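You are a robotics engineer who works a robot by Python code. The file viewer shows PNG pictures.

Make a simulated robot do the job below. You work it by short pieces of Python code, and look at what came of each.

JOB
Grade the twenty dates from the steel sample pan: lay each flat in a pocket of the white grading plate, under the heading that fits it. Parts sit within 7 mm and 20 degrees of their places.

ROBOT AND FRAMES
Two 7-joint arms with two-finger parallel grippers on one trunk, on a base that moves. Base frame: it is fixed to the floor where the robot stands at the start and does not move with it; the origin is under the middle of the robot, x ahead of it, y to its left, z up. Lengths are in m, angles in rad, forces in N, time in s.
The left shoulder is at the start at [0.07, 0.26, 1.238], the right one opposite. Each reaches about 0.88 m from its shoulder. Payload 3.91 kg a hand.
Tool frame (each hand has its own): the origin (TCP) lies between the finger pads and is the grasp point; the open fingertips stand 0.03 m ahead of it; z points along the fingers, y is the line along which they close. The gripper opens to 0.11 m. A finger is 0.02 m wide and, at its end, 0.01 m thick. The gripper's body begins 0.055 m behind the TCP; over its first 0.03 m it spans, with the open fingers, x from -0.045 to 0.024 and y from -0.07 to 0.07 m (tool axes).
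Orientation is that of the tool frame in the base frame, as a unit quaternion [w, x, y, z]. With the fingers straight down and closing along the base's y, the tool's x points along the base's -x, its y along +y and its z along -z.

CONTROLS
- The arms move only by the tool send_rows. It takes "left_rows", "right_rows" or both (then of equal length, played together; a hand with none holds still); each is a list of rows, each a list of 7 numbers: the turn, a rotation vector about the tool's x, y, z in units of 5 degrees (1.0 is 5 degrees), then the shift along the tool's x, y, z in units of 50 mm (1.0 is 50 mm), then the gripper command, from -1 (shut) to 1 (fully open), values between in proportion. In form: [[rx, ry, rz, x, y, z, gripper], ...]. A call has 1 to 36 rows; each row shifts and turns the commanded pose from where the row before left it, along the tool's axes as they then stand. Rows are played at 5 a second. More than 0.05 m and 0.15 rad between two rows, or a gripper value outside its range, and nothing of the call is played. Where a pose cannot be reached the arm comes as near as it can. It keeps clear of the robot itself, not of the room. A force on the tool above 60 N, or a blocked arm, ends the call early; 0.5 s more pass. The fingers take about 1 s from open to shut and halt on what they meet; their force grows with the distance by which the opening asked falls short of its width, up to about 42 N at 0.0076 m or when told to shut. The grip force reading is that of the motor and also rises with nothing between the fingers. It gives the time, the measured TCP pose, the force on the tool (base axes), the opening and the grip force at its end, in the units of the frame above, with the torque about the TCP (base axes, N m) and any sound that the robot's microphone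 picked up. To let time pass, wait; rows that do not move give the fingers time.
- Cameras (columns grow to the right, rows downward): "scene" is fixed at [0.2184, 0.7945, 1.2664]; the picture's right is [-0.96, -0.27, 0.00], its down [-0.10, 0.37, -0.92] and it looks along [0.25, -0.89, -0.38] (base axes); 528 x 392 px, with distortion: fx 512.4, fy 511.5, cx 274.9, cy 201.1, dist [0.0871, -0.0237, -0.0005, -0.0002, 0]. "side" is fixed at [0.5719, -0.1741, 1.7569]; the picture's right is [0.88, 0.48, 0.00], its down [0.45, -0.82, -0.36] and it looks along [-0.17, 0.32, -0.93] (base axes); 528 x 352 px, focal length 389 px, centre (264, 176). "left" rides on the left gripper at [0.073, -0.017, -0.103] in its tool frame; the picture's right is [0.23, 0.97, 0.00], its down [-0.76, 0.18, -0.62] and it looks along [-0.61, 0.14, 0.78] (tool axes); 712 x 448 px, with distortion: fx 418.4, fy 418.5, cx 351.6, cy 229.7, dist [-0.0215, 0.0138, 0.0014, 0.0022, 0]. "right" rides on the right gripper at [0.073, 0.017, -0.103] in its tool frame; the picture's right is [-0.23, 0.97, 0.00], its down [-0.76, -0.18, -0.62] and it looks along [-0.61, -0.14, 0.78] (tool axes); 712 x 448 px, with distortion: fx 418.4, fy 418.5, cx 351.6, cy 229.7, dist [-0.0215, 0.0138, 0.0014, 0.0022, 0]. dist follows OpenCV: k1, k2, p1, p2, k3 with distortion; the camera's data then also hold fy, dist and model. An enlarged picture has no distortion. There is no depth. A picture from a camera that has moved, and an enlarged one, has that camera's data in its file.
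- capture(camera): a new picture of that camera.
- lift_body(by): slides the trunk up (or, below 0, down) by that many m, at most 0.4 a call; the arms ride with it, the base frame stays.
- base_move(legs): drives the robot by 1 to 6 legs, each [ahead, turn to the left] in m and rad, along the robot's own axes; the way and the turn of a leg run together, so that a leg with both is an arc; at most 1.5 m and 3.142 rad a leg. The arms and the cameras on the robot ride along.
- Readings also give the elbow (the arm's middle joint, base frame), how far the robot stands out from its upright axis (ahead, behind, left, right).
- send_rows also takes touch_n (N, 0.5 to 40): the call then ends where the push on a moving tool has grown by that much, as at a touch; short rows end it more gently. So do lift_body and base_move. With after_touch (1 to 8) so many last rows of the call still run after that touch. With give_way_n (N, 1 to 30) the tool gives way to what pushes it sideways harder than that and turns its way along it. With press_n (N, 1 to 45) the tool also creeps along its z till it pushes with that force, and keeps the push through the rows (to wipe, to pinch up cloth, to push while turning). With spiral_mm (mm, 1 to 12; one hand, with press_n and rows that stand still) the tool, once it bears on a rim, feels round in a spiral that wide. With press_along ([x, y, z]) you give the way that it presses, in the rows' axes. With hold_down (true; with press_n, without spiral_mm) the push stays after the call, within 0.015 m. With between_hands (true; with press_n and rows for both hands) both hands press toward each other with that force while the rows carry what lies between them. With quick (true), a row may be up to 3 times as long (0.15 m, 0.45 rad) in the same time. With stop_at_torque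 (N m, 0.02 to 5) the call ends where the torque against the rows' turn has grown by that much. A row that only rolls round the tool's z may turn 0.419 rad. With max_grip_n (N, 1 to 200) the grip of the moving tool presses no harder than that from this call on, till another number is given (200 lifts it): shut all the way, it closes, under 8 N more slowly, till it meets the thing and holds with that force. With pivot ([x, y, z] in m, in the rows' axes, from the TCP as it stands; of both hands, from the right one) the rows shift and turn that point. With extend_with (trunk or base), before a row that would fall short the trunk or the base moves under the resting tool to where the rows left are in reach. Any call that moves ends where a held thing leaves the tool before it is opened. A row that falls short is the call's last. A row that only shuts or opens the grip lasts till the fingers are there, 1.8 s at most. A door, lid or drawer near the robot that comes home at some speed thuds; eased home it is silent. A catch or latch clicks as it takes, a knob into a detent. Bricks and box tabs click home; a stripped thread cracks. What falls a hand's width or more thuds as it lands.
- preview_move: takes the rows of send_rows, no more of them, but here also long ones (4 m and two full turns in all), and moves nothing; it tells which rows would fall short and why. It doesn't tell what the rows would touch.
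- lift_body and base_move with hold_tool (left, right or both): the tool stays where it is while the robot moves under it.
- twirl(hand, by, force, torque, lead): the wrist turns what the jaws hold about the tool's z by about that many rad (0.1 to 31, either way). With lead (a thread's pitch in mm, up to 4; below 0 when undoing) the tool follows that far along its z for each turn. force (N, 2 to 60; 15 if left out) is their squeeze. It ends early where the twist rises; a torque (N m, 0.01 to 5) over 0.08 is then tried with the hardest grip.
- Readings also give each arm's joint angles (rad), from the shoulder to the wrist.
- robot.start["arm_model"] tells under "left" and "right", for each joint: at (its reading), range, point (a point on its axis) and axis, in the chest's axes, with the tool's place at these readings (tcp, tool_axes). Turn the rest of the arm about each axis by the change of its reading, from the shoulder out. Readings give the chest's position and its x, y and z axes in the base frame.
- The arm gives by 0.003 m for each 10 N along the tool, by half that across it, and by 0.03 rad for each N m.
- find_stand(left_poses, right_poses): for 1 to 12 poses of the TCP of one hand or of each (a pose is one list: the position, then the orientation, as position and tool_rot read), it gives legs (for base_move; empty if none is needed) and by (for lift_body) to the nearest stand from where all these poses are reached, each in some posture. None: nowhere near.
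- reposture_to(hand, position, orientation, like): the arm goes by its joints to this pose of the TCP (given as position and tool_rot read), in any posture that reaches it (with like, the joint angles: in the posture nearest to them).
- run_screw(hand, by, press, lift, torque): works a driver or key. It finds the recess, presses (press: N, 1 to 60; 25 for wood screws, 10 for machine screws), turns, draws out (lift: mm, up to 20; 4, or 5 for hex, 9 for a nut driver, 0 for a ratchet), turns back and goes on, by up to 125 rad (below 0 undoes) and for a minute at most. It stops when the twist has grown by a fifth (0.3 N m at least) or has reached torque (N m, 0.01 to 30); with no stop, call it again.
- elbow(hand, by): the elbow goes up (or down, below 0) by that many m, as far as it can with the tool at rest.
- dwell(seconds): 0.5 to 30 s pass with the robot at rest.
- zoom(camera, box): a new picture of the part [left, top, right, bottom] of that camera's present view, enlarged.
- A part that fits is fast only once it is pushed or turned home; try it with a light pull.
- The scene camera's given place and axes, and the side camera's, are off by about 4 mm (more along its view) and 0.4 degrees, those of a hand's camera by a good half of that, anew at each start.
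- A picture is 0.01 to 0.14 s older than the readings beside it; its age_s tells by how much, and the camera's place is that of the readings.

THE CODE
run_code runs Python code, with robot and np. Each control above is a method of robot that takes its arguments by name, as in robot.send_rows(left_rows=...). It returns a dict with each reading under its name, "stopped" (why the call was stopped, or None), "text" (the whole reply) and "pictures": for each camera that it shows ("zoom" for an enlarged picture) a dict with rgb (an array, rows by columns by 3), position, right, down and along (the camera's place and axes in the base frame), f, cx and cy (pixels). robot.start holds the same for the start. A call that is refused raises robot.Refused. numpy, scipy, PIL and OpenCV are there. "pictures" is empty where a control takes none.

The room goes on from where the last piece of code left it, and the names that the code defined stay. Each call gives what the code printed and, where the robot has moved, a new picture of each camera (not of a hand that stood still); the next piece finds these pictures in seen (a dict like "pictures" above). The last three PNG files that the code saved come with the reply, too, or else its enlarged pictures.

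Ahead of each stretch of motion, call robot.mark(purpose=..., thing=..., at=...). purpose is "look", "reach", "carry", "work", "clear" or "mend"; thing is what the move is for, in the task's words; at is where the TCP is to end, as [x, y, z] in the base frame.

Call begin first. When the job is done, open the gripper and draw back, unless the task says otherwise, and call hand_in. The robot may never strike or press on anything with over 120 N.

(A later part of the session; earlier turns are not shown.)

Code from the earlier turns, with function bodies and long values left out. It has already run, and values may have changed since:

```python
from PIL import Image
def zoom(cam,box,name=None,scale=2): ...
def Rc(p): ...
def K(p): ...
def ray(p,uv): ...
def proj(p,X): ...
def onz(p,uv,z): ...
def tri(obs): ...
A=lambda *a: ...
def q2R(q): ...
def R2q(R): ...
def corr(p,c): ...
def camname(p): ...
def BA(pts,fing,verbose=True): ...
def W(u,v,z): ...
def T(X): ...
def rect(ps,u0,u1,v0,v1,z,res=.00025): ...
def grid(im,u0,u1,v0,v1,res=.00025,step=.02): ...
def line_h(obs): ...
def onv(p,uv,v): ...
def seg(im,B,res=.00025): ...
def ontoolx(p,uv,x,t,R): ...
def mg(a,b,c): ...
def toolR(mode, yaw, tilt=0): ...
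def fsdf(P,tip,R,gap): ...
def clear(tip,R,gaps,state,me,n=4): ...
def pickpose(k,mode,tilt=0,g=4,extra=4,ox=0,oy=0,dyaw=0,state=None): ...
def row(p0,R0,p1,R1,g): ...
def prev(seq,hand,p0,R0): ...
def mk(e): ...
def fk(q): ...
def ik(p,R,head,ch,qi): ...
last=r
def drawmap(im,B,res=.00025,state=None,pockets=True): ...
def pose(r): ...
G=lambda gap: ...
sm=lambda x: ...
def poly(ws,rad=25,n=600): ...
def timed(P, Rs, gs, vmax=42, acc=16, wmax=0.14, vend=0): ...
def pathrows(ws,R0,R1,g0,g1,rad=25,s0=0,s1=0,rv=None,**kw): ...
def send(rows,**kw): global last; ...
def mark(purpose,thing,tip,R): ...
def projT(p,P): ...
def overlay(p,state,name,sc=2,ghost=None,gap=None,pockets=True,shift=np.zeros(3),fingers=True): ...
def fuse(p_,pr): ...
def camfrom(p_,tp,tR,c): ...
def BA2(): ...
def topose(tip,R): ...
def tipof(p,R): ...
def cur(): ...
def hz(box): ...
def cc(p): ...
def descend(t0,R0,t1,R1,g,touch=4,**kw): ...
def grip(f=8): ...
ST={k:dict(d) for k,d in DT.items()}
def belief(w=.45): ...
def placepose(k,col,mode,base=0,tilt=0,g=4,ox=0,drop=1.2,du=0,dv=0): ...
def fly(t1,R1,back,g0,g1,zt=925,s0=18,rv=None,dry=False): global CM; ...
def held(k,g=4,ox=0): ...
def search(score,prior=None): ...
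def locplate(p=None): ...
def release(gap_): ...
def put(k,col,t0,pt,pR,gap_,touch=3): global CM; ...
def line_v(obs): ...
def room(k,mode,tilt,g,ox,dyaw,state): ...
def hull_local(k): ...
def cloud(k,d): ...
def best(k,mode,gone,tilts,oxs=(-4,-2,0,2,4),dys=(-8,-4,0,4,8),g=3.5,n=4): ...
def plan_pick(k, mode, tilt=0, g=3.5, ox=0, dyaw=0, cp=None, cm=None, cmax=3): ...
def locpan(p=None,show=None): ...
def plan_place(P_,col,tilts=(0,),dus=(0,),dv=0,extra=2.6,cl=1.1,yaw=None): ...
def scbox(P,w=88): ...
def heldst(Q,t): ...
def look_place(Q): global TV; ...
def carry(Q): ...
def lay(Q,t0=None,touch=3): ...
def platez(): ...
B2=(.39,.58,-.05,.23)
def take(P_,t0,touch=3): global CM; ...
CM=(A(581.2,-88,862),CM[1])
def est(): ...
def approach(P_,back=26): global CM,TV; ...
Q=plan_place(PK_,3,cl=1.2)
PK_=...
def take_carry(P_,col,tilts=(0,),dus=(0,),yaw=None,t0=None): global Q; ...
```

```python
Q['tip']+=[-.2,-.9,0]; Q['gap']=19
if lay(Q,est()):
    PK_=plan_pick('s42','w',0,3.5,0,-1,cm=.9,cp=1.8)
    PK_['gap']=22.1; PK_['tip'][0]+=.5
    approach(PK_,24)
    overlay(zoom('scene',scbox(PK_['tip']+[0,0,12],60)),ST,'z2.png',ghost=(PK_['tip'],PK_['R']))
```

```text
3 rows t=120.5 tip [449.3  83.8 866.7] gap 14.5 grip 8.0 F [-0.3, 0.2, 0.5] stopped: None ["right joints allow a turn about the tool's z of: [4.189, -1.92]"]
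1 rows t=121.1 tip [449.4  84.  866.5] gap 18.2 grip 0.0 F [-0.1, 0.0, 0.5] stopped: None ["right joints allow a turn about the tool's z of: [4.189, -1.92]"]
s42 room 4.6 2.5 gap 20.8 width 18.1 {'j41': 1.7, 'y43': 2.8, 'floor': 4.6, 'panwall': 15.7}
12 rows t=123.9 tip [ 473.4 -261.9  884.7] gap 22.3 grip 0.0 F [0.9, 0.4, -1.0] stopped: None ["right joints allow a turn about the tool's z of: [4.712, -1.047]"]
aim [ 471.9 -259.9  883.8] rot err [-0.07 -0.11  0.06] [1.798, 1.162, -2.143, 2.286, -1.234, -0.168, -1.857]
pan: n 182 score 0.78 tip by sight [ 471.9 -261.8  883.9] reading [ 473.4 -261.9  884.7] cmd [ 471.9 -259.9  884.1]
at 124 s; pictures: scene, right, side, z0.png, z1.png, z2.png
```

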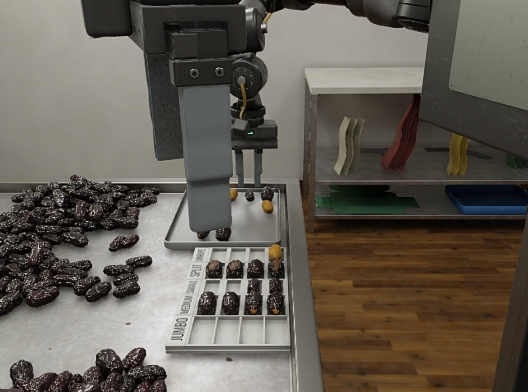

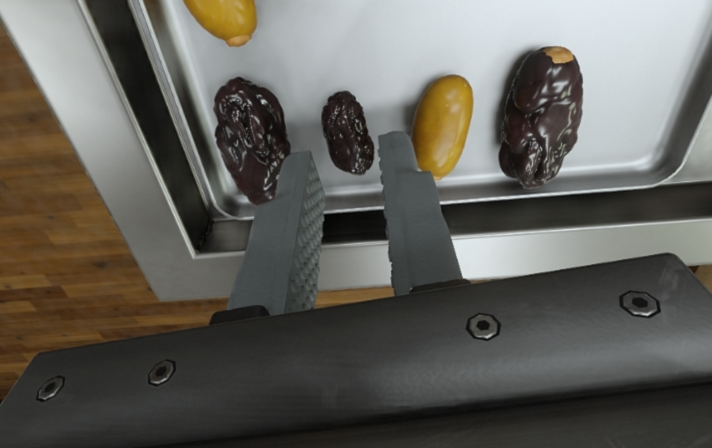

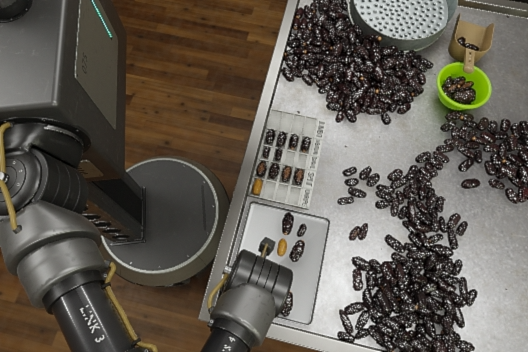

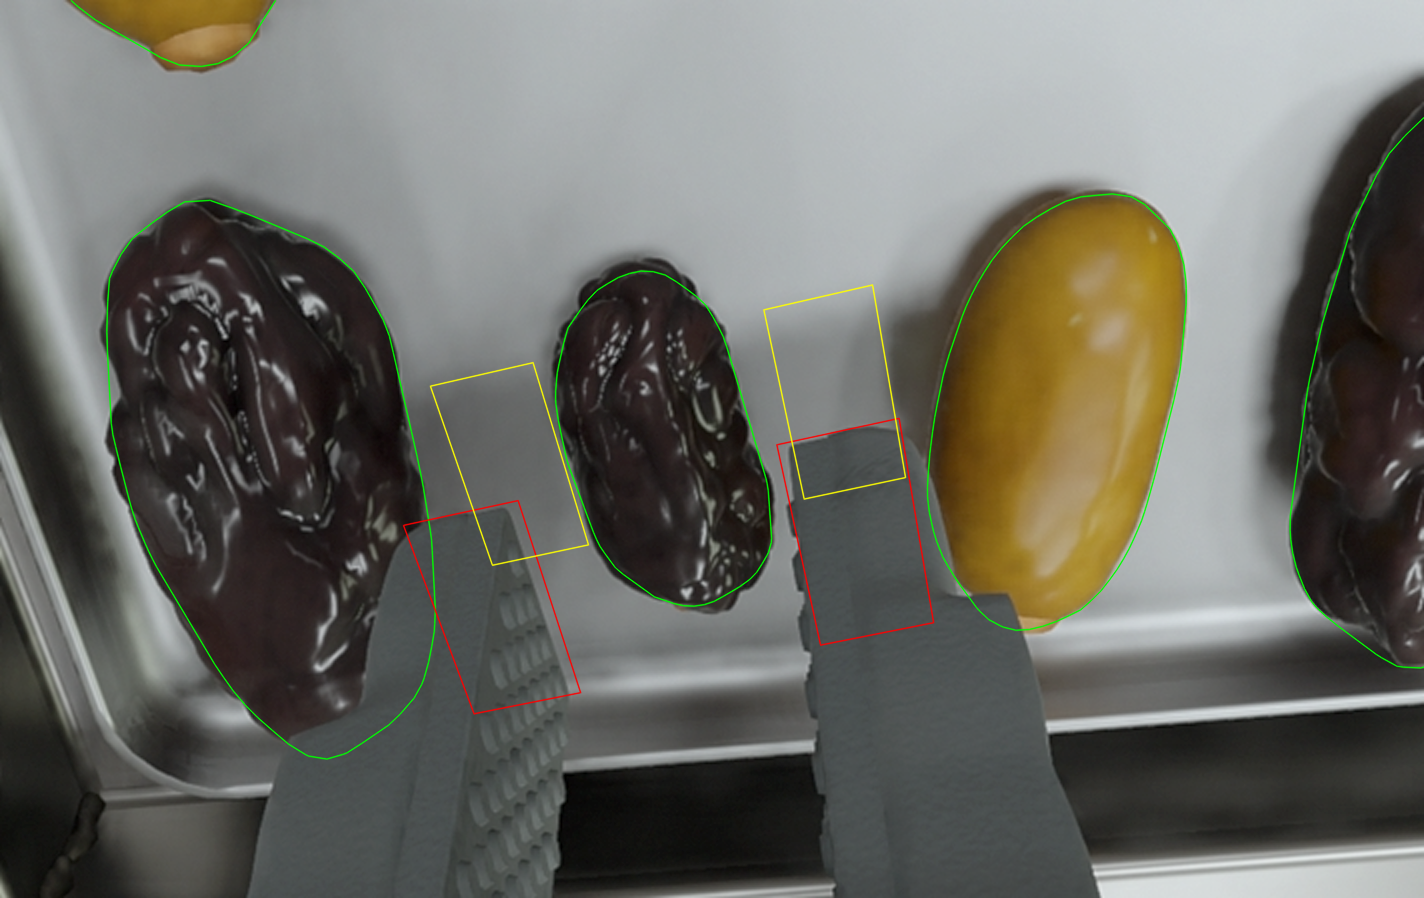

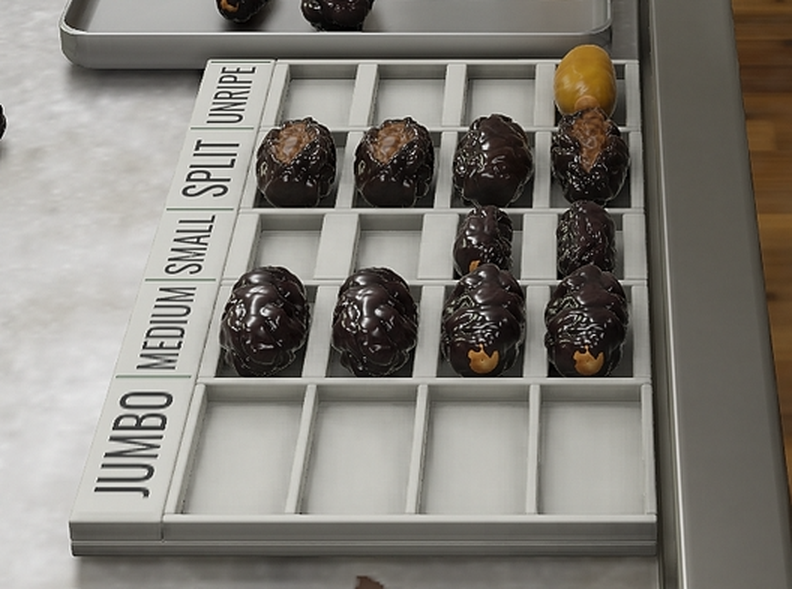

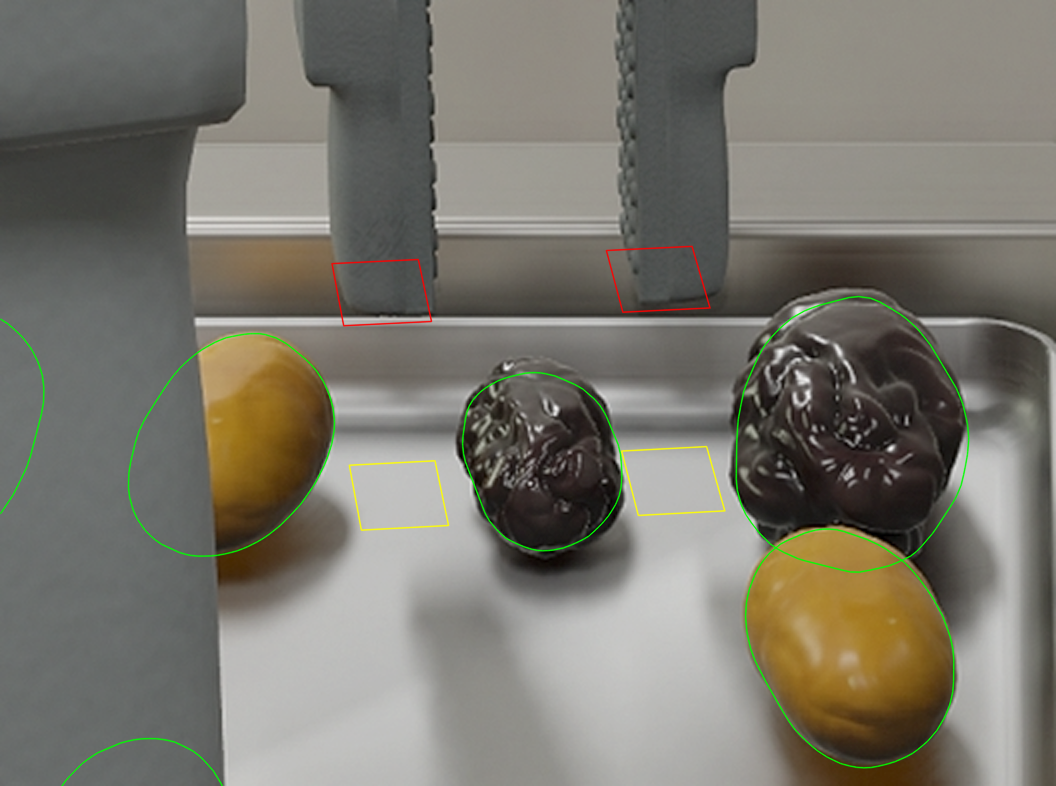

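```python
ST['s32'].update(u=448.6,v=83.2)
take_carry(PK_,2,dus=(.2,),t0=A(472.3,-261.2,884.3))
```

```text
5 rows t=125.4 tip [ 472.7 -259.1  861.7] gap 22.3 grip 0.1 F [0.1, -0.6, 0.1] stopped: None ["right joints allow a turn about the tool's z of: [4.887, -1.047]"]
1 rows t=126.5 tip [ 471.8 -258.3  861.6] gap 14.3 grip 7.5 F [0.0, -0.7, 1.6] stopped: None ["right joints allow a turn about the tool's z of: [4.887, -1.047]"]
place s42 2 above floor 2.7 tilt 0 du 0.2 {'plate': 1.1, 's32': 1.4, 'm45': 14.2, 'p35': 14.5}
13 rows t=129.6 tip [476.2  83.8 879.5] gap 14.3 grip 7.1 F [0.2, 0.2, 0.7] stopped: None ["right joints allow a turn about the tool's z of: [4.189, -1.92]"]
aim [479.   82.1 878.9] rot err [ 0.04 -0.12 -0.03] [1.663, 0.178, -1.967, 1.784, -1.185, 0.014, -1.194]
plate: n 35 score 0.77 tip by sight [475.9  83.1 879. ] reading [476.2  83.8 879.5] cmd [479.   82.1 878.9]
at 130 s; pictures: scene, right, side, z2.png, z0.png, z1.png
```

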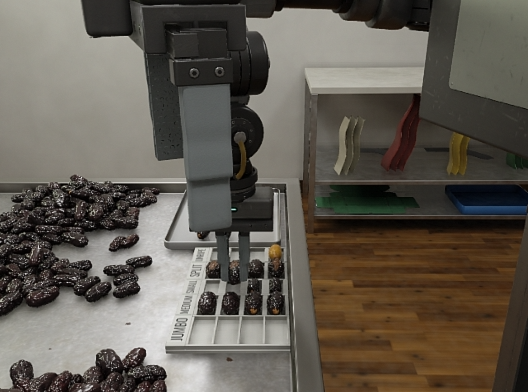

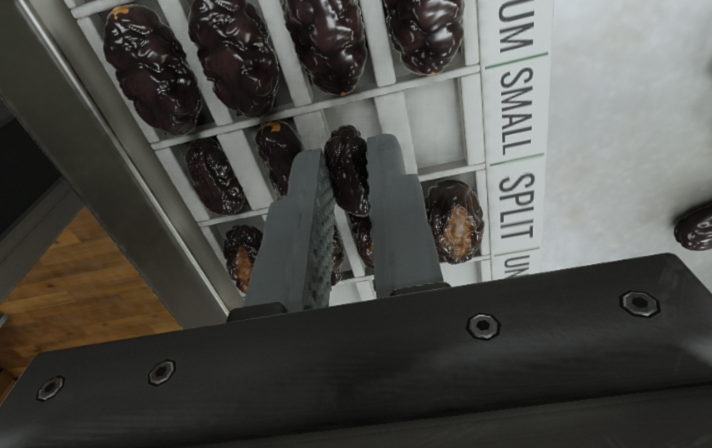

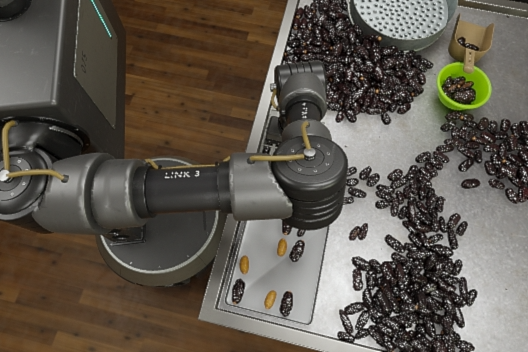

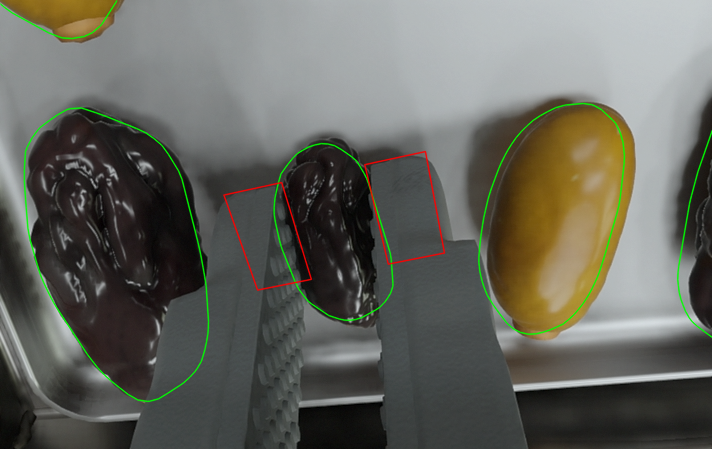

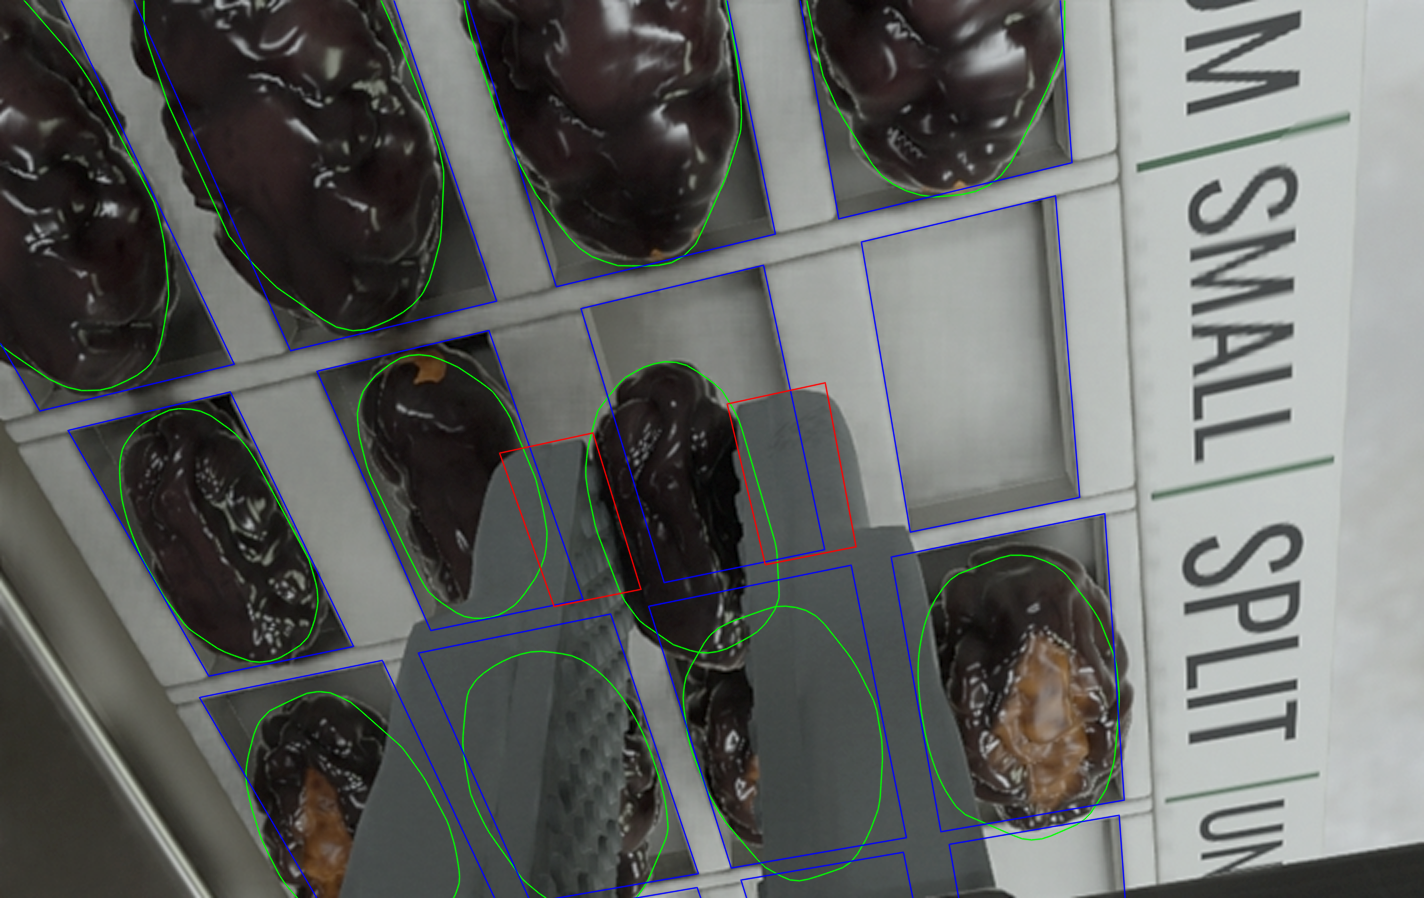

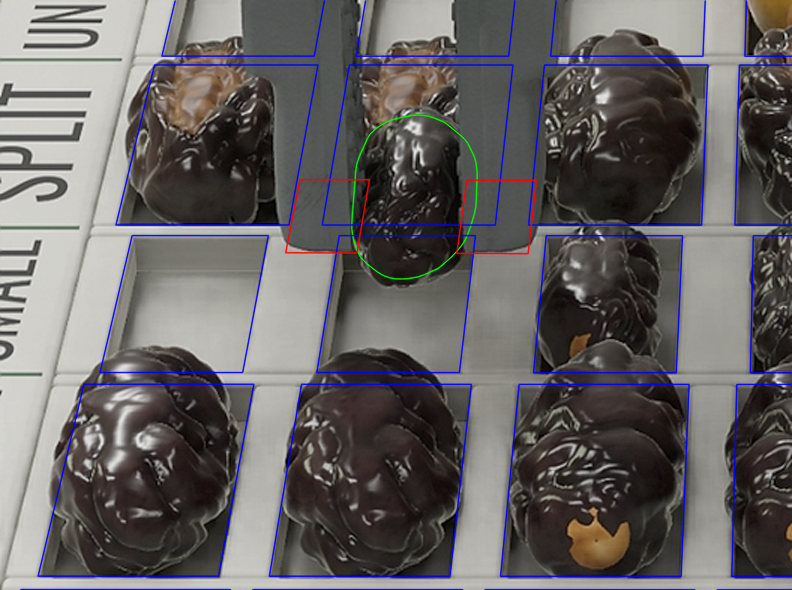

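```python
Q['gap']=18.6
if lay(Q,A(476.8,83.3,879.3)):
    PK_=plan_pick('s14','w',0,3.5,2,4,cm=1.1,cp=2.6)
    PK_['gap']=22
    approach(PK_,24); _=locplate()
    overlay(zoom('scene',scbox(PK_['tip']+[0,0,12],60)),ST,'z2.png',ghost=(PK_['tip'],PK_['R']),sc=1)
```

```text
3 rows t=130.7 tip [481.1  81.6 864.4] gap 14.3 grip 7.0 F [-0.1, -0.3, -0.2] stopped: None ["right joints allow a turn about the tool's z of: [4.189, -1.92]"]
1 rows t=131.3 tip [481.2  81.8 864.2] gap 18.6 grip 0.0 F [0.4, -0.6, 0.5] stopped: None ["right joints allow a turn about the tool's z of: [4.189, -1.92]"]
s14 room 37.0 2.9 gap 21.8 width 18.1 {'j13': 1.8, 'floor': 4.6, 'j24': 12.2, 'panwall': 22.9}
9 rows t=133.6 tip [546.5 -93.1 881.5] gap 21.5 grip 0.2 F [0.2, 0.2, -0.4] stopped: None ["right joints allow a turn about the tool's z of: [4.363, -1.745]"]
aim [545.6 -91.2 883.8] rot err [-0.16 -0.21  0.03] [1.719, 0.644, -2.063, 1.925, -1.157, -0.026, -1.37]
pan: n 107 score 0.59 tip by sight [545.6 -93.5 881.3] reading [546.5 -93.1 881.5] cmd [545.6 -91.2 881.8]
plate: n 58 score 0.83 tip by sight [545.6 -92.5 880.4] reading [546.5 -93.1 881.5] cmd [545.6 -91.2 881.8]
at 134 s; pictures: scene, right, side, z0.png, z1.png, z2.png
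```

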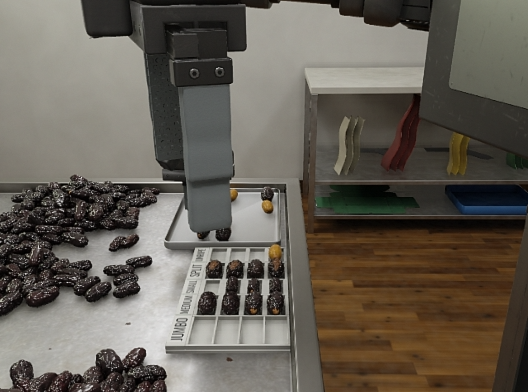

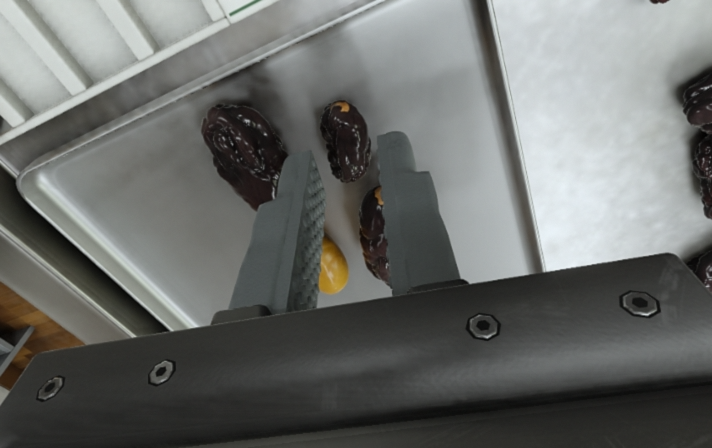

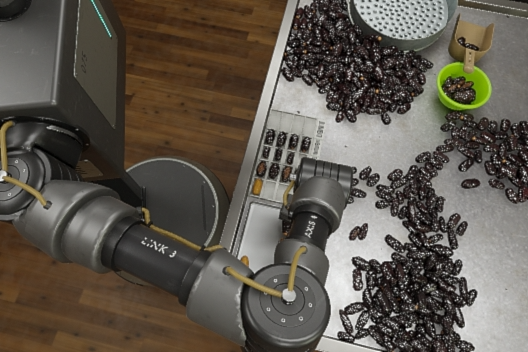

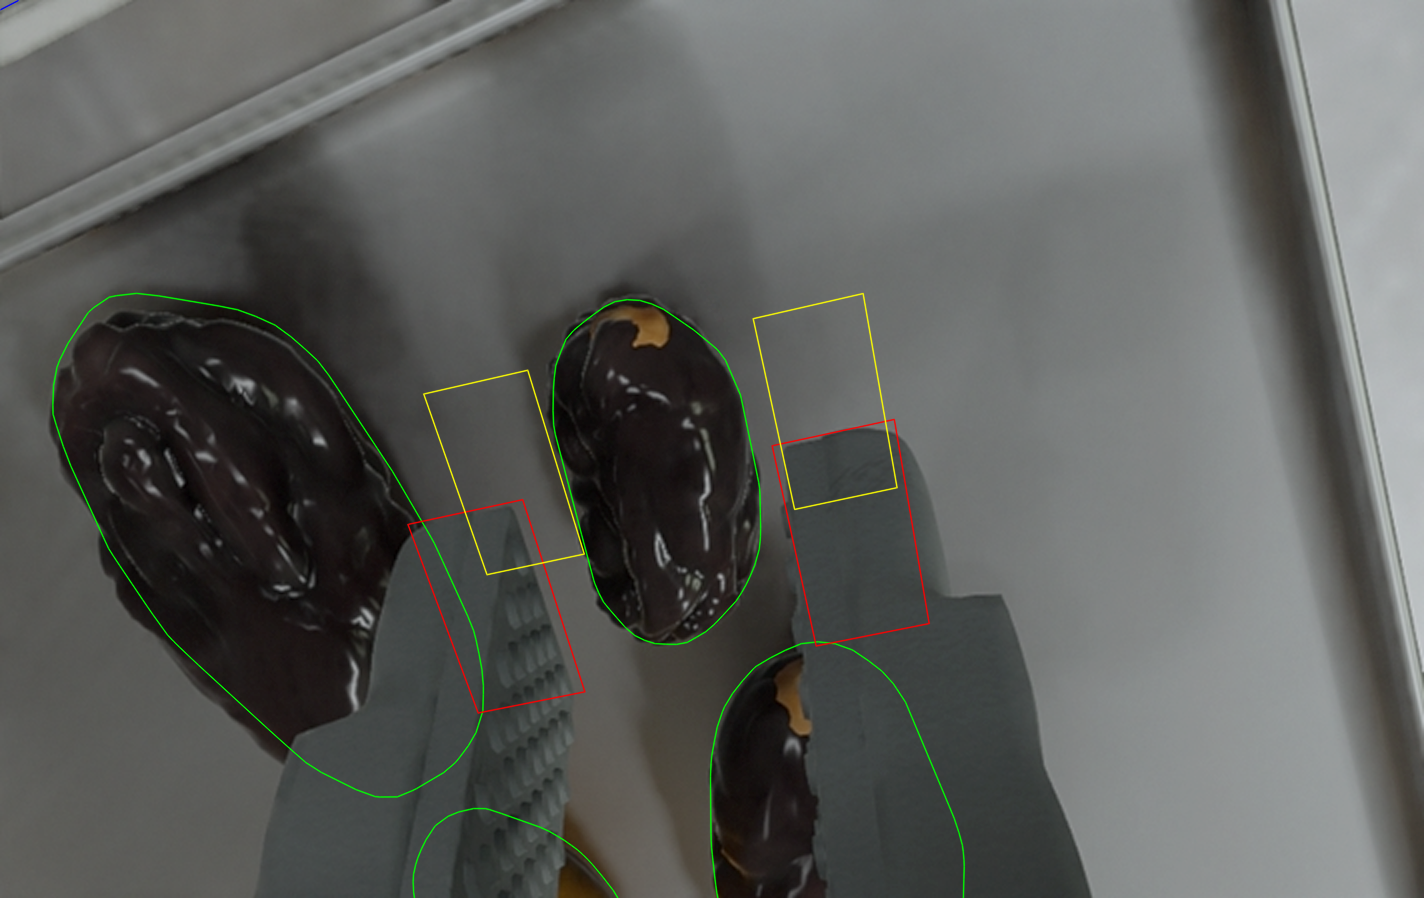

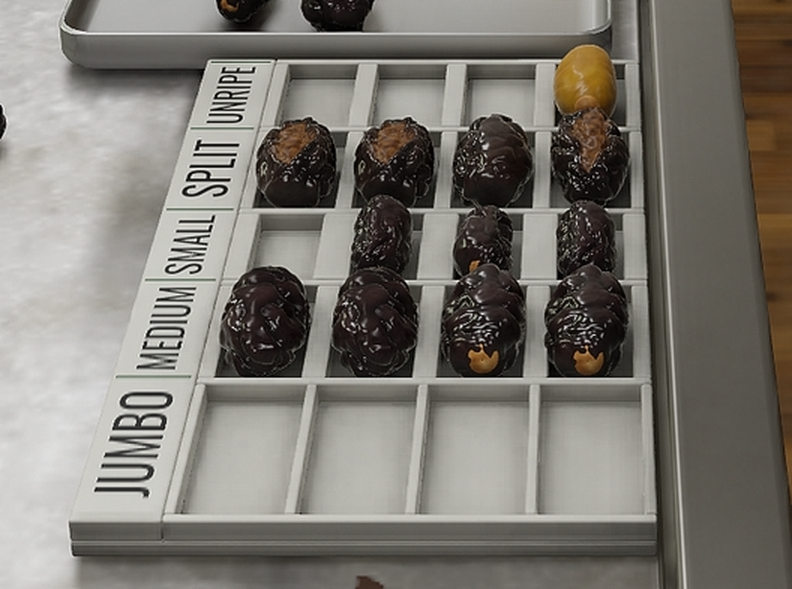

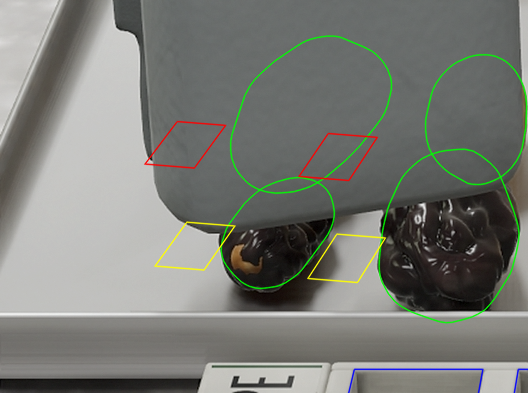

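```python
onplate=lambda:{k:d for k,d in ST.items() if d['v']>-50}
overlay(zoom('scene',scbox(A(450,82,866),80)),onplate(),'z1.png',sc=2.4,pockets=False)
pz=platez(); Image.fromarray(grid(rect(pz,*B2,.866),*B2)).save('z0.png')
```

```text
at 134 s; pictures: z1.png, z0.png
```

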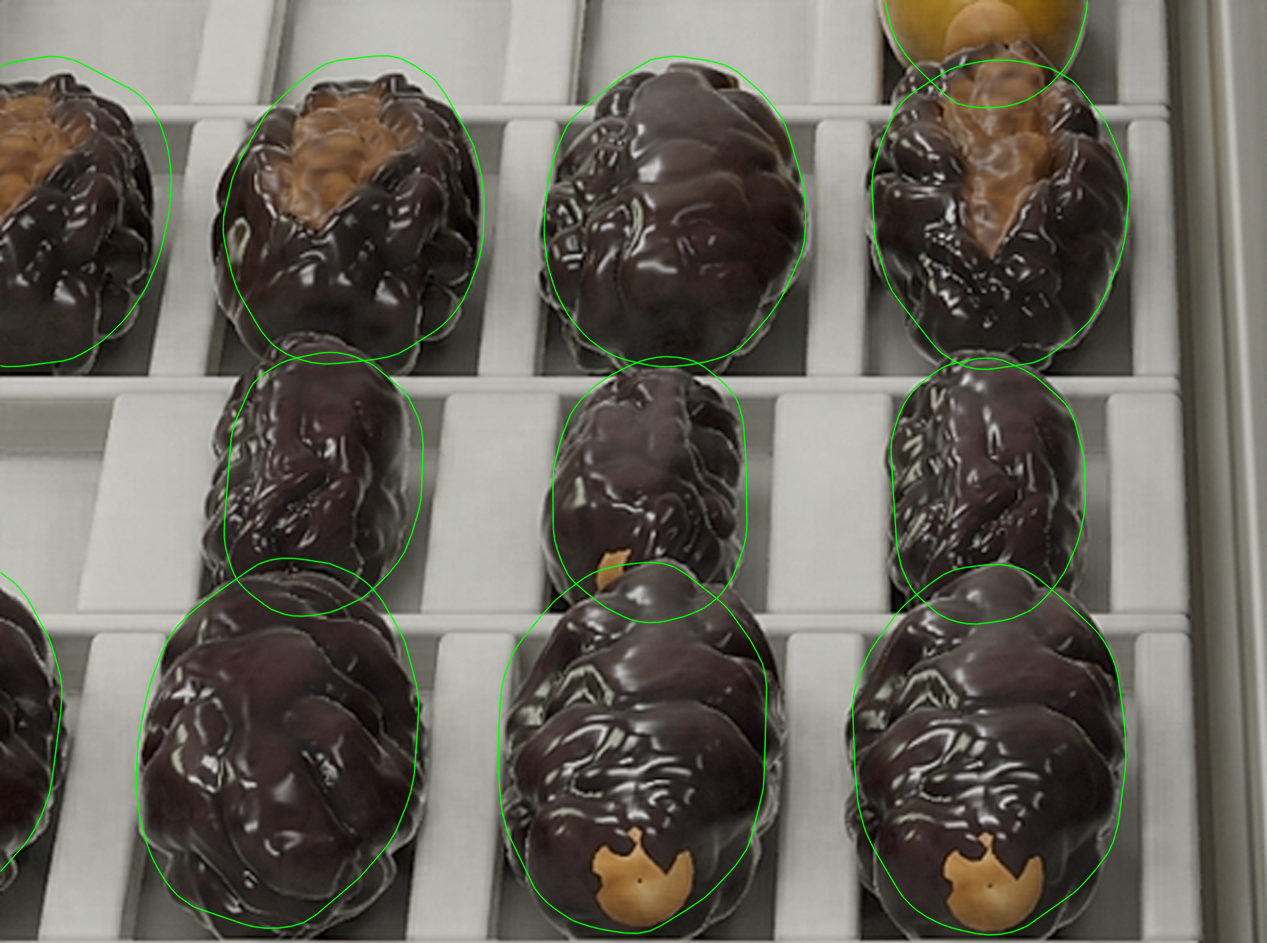

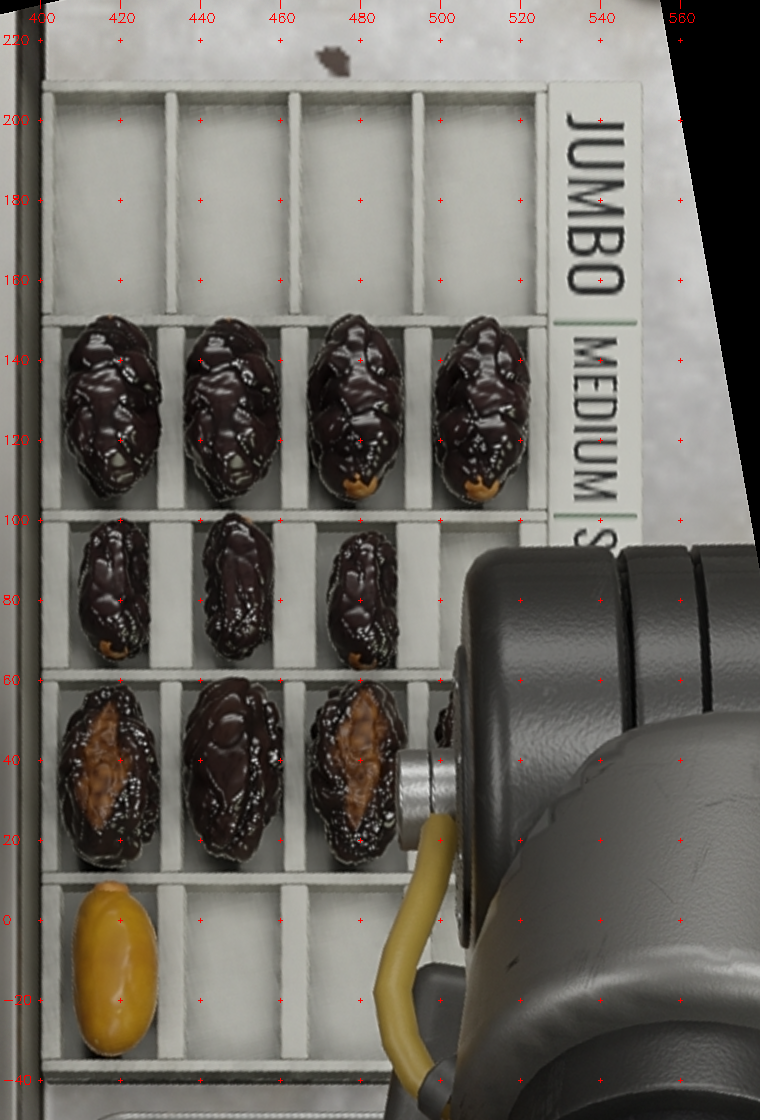

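```python
ST['s42'].update(u=480.5,v=80.3)
def est():
    t=.4*TV+.6*CM[0]; t[2]=.7*TV[2]+.15*CM[0][2]+.15*cur()[0][2]; return t
take_carry(PK_,3,dus=(.6,),yaw=1,t0=A(546.0,-92.4,881.2))
```

```text
5 rows t=135.1 tip [546.9 -88.9 862.7] gap 21.5 grip 0.0 F [0.5, -0.8, 0.2] stopped: None ["right joints allow a turn about the tool's z of: [4.363, -1.745]"]
1 rows t=136.1 tip [546.7 -90.3 863.5] gap 14.7 grip 8.2 F [-0.7, -0.1, 0.7] stopped: None ["right joints allow a turn about the tool's z of: [4.363, -1.745]"]
place s14 3 above floor 2.7 tilt 0 du 0.6 {'plate': 1.1, 's42': 1.8, 'm34': 12.1, 'm45': 14.6}
9 rows t=138.6 tip [511.6  85.  877.6] gap 14.7 grip 8.3 F [0.5, 1.2, 0.7] stopped: None ["right joints allow a turn about the tool's z of: [4.363, -1.92]"]
aim [510.9  84.1 878.9] rot err [ 0.16  0.03 -0.15] [1.67, 0.19, -1.986, 1.667, -1.164, 0.065, -1.344]
plate: n 11 score 0.77 tip by sight [510.8  85.  878.5] reading [511.6  85.  877.6] cmd [510.9  84.1 878.9]
at 139 s; pictures: scene, right, side, z2.png, z0.png, z1.png
```

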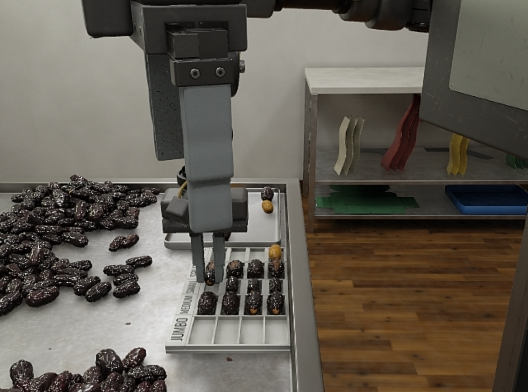

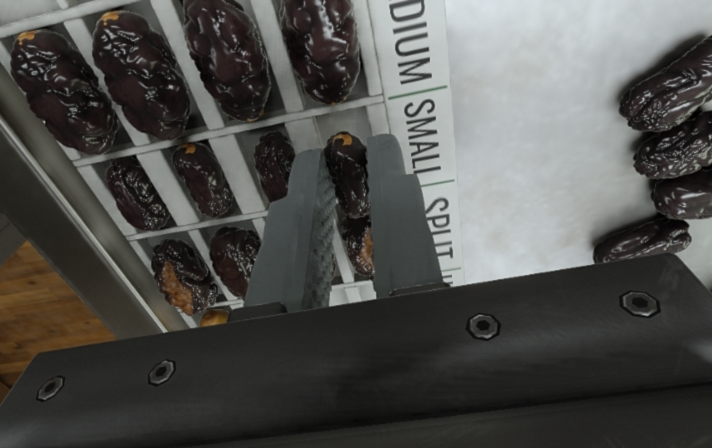

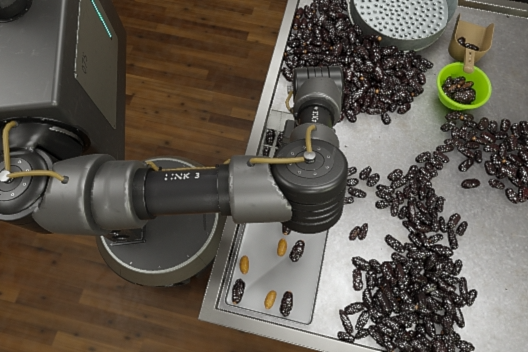

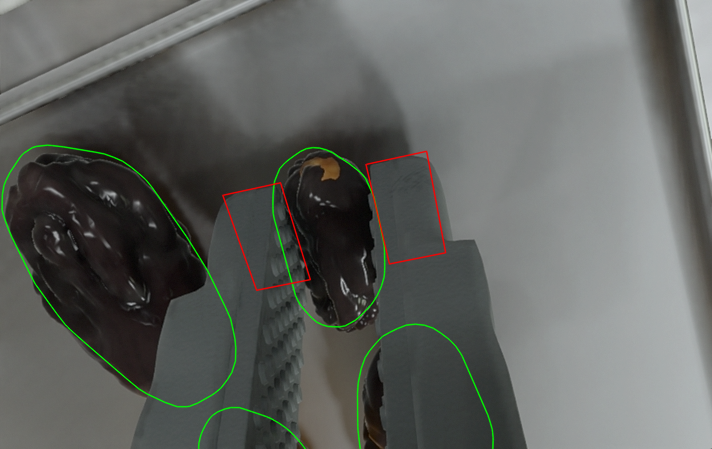

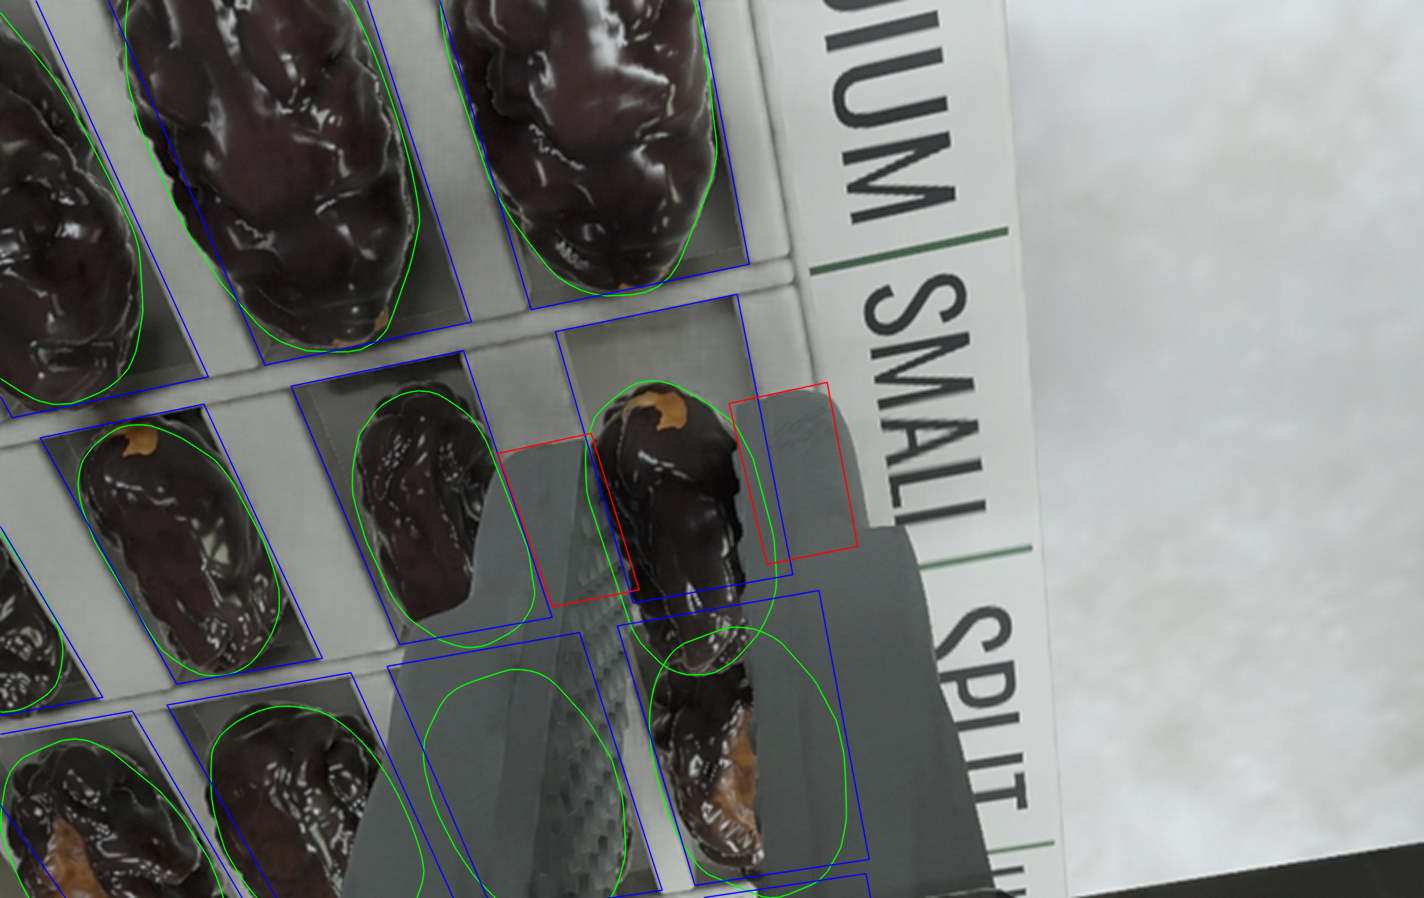

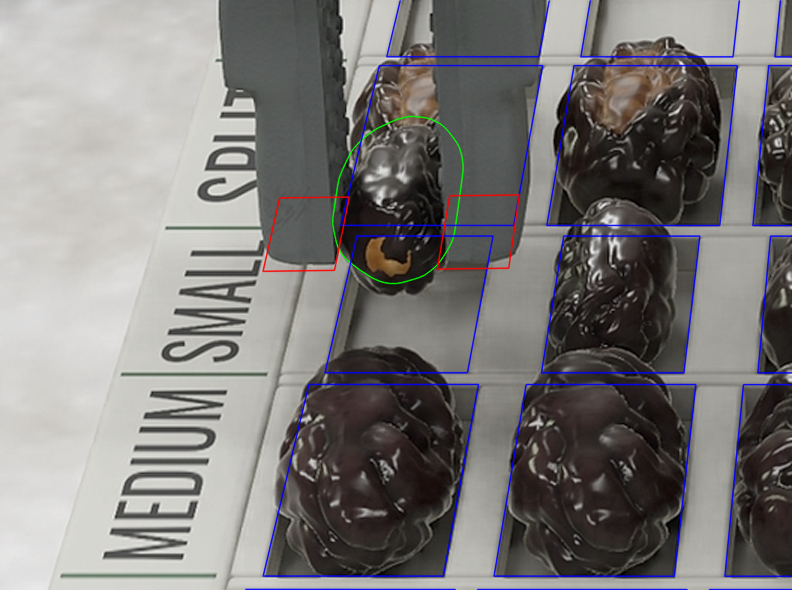

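```python
Q['gap']=18.8; Q['tip']+=[-.4,0,.3]
if lay(Q,A(511,84.7,878.3)):
    PK_=plan_pick('j13','w',16,3.7,0,0,cp=1.8,cm=2.2)
    approach(PK_)
```

```text
3 rows t=139.8 tip [510.1  83.7 865.9] gap 14.7 grip 8.2 F [0.2, 0.6, 0.6] stopped: None ["right joints allow a turn about the tool's z of: [4.363, -1.745]"]
1 rows t=140.3 tip [510.2  83.7 865.6] gap 18.3 grip 0.0 F [-0.2, -0.8, -0.5] stopped: None ["right joints allow a turn about the tool's z of: [4.363, -1.745]"]
j13 room 65.5 75.1 gap 30.8 width 26.8 {'floor': 1.7, 'panwall': 18.2, 'j24': 23.7, 'y23': 27.9}
8 rows t=142.4 tip [513.6 -86.3 889. ] gap 30.5 grip 0.0 F [-0.6, -0.5, 0.5] stopped: None ["right joints allow a turn about the tool's z of: [4.712, -1.396]"]
aim [514.5 -84.4 888.5] rot err [-0.02 -0.13  0.19] [1.703, 0.607, -2.047, 1.794, -1.189, 0.298, -1.674]
pan: n 93 score 0.66 tip by sight [513.4 -84.8 888.7] reading [513.6 -86.3 889. ] cmd [514.5 -84.4 888.5]
at 142 s; pictures: scene, right, side, z0.png, z1.png
```

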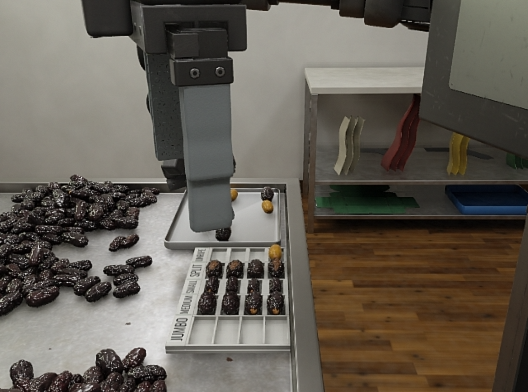

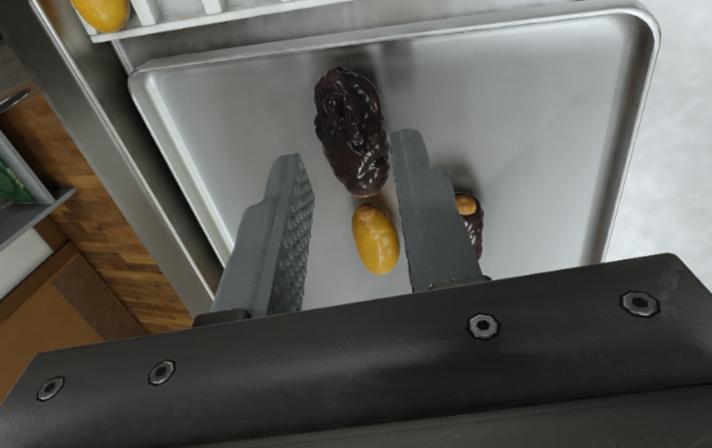

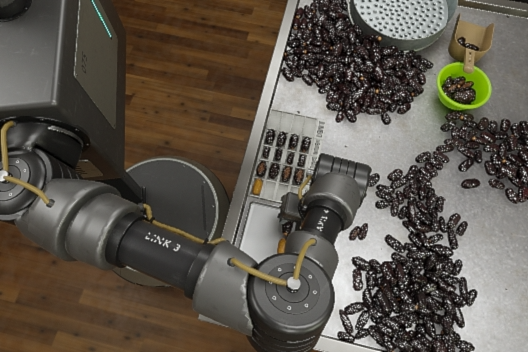

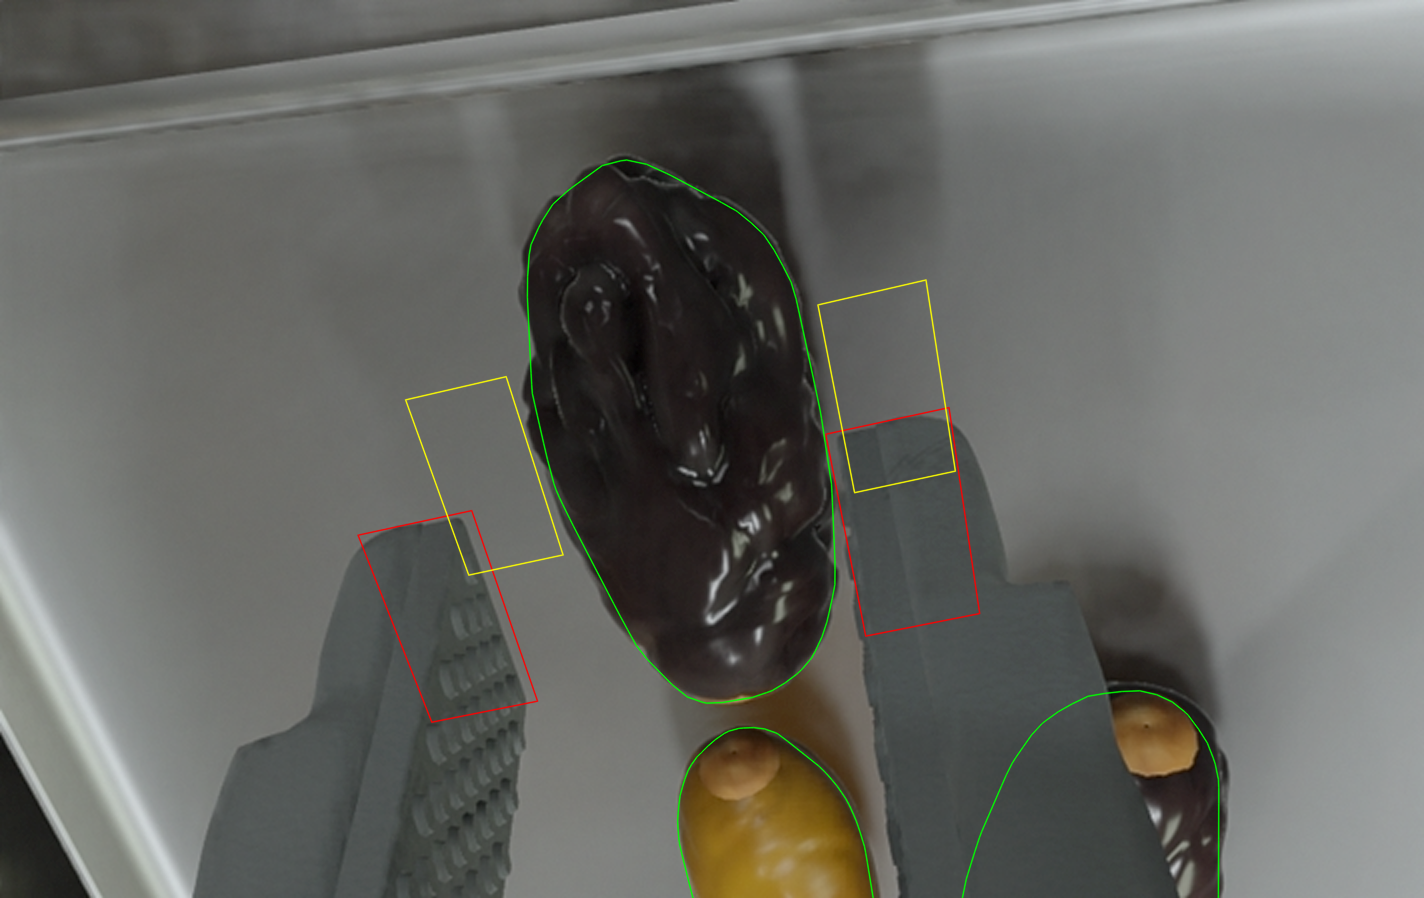

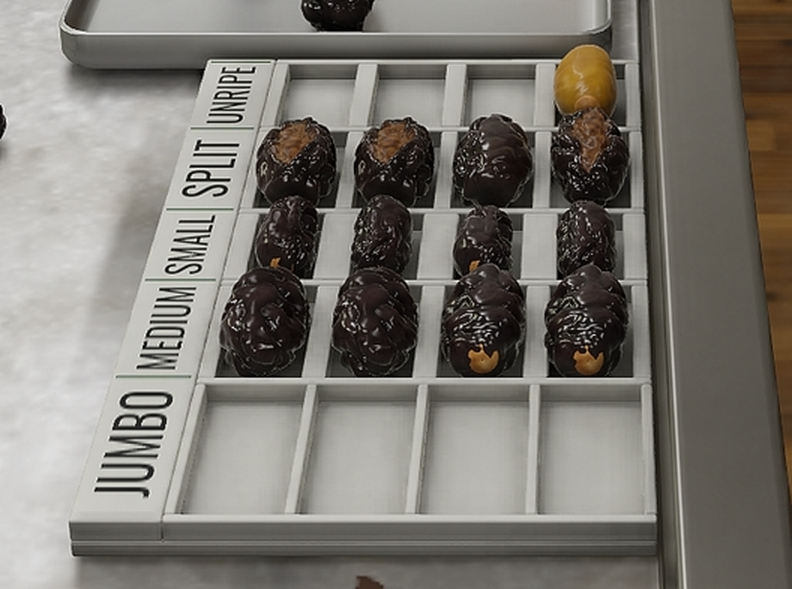

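```python
def take_carry(P_,col,tilts=(0,),dus=(0,),yaw=None,t0=None,dv=0,extra=4):
    global Q
    if not take(P_,est() if t0 is None else t0): print('NOT TAKEN'); return
    P_['w']=last['right_finger_gap']*1e3+1
    Q=plan_place(P_,col,tilts,dus,dv=dv,extra=extra,cl=1.1,yaw=yaw); carry(Q)
    overlay(zoom('scene',scbox(Q['tip'],90)),heldst(Q,TV),'z1.png',sc=1.5)
take_carry(PK_,0,tilts=(15,17,19),dus=(0,),dv=.4,extra=5)
```

```text
6 rows t=144.1 tip [507.5 -82.9 865.4] gap 30.5 grip 0.1 F [0.1, 0.2, 0.0] stopped: None ["right joints allow a turn about the tool's z of: [4.712, -1.396]"]
1 rows t=145.0 tip [507.8 -82.8 865.9] gap 23.5 grip 5.3 F [0.0, -0.8, 0.2] stopped: None ["right joints allow a turn about the tool's z of: [4.712, -1.396]"]
place j13 0 above floor 6.1 tilt 19 du 0 {'rim': 1.1, 'plate': 1.9, 'm15': 22.5, 'm33': 22.9}
11 rows t=147.7 tip [419.3 180.1 885.4] gap 23.5 grip 5.9 F [0.6, -0.3, -0.6] stopped: None ["right joints allow a turn about the tool's z of: [4.363, -2.094]"]
aim [420.1 180.9 885.3] rot err [ 0.01 -0.09  0.07] [1.607, -0.04, -1.922, 1.386, -1.154, 0.424, -1.333]
plate: n 136 score 0.80 tip by sight [419.7 178.7 885.9] reading [419.3 180.1 885.4] cmd [420.1 180.9 885.3]
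at 148 s; pictures: scene, right, side, z2.png, z0.png, z1.png
```

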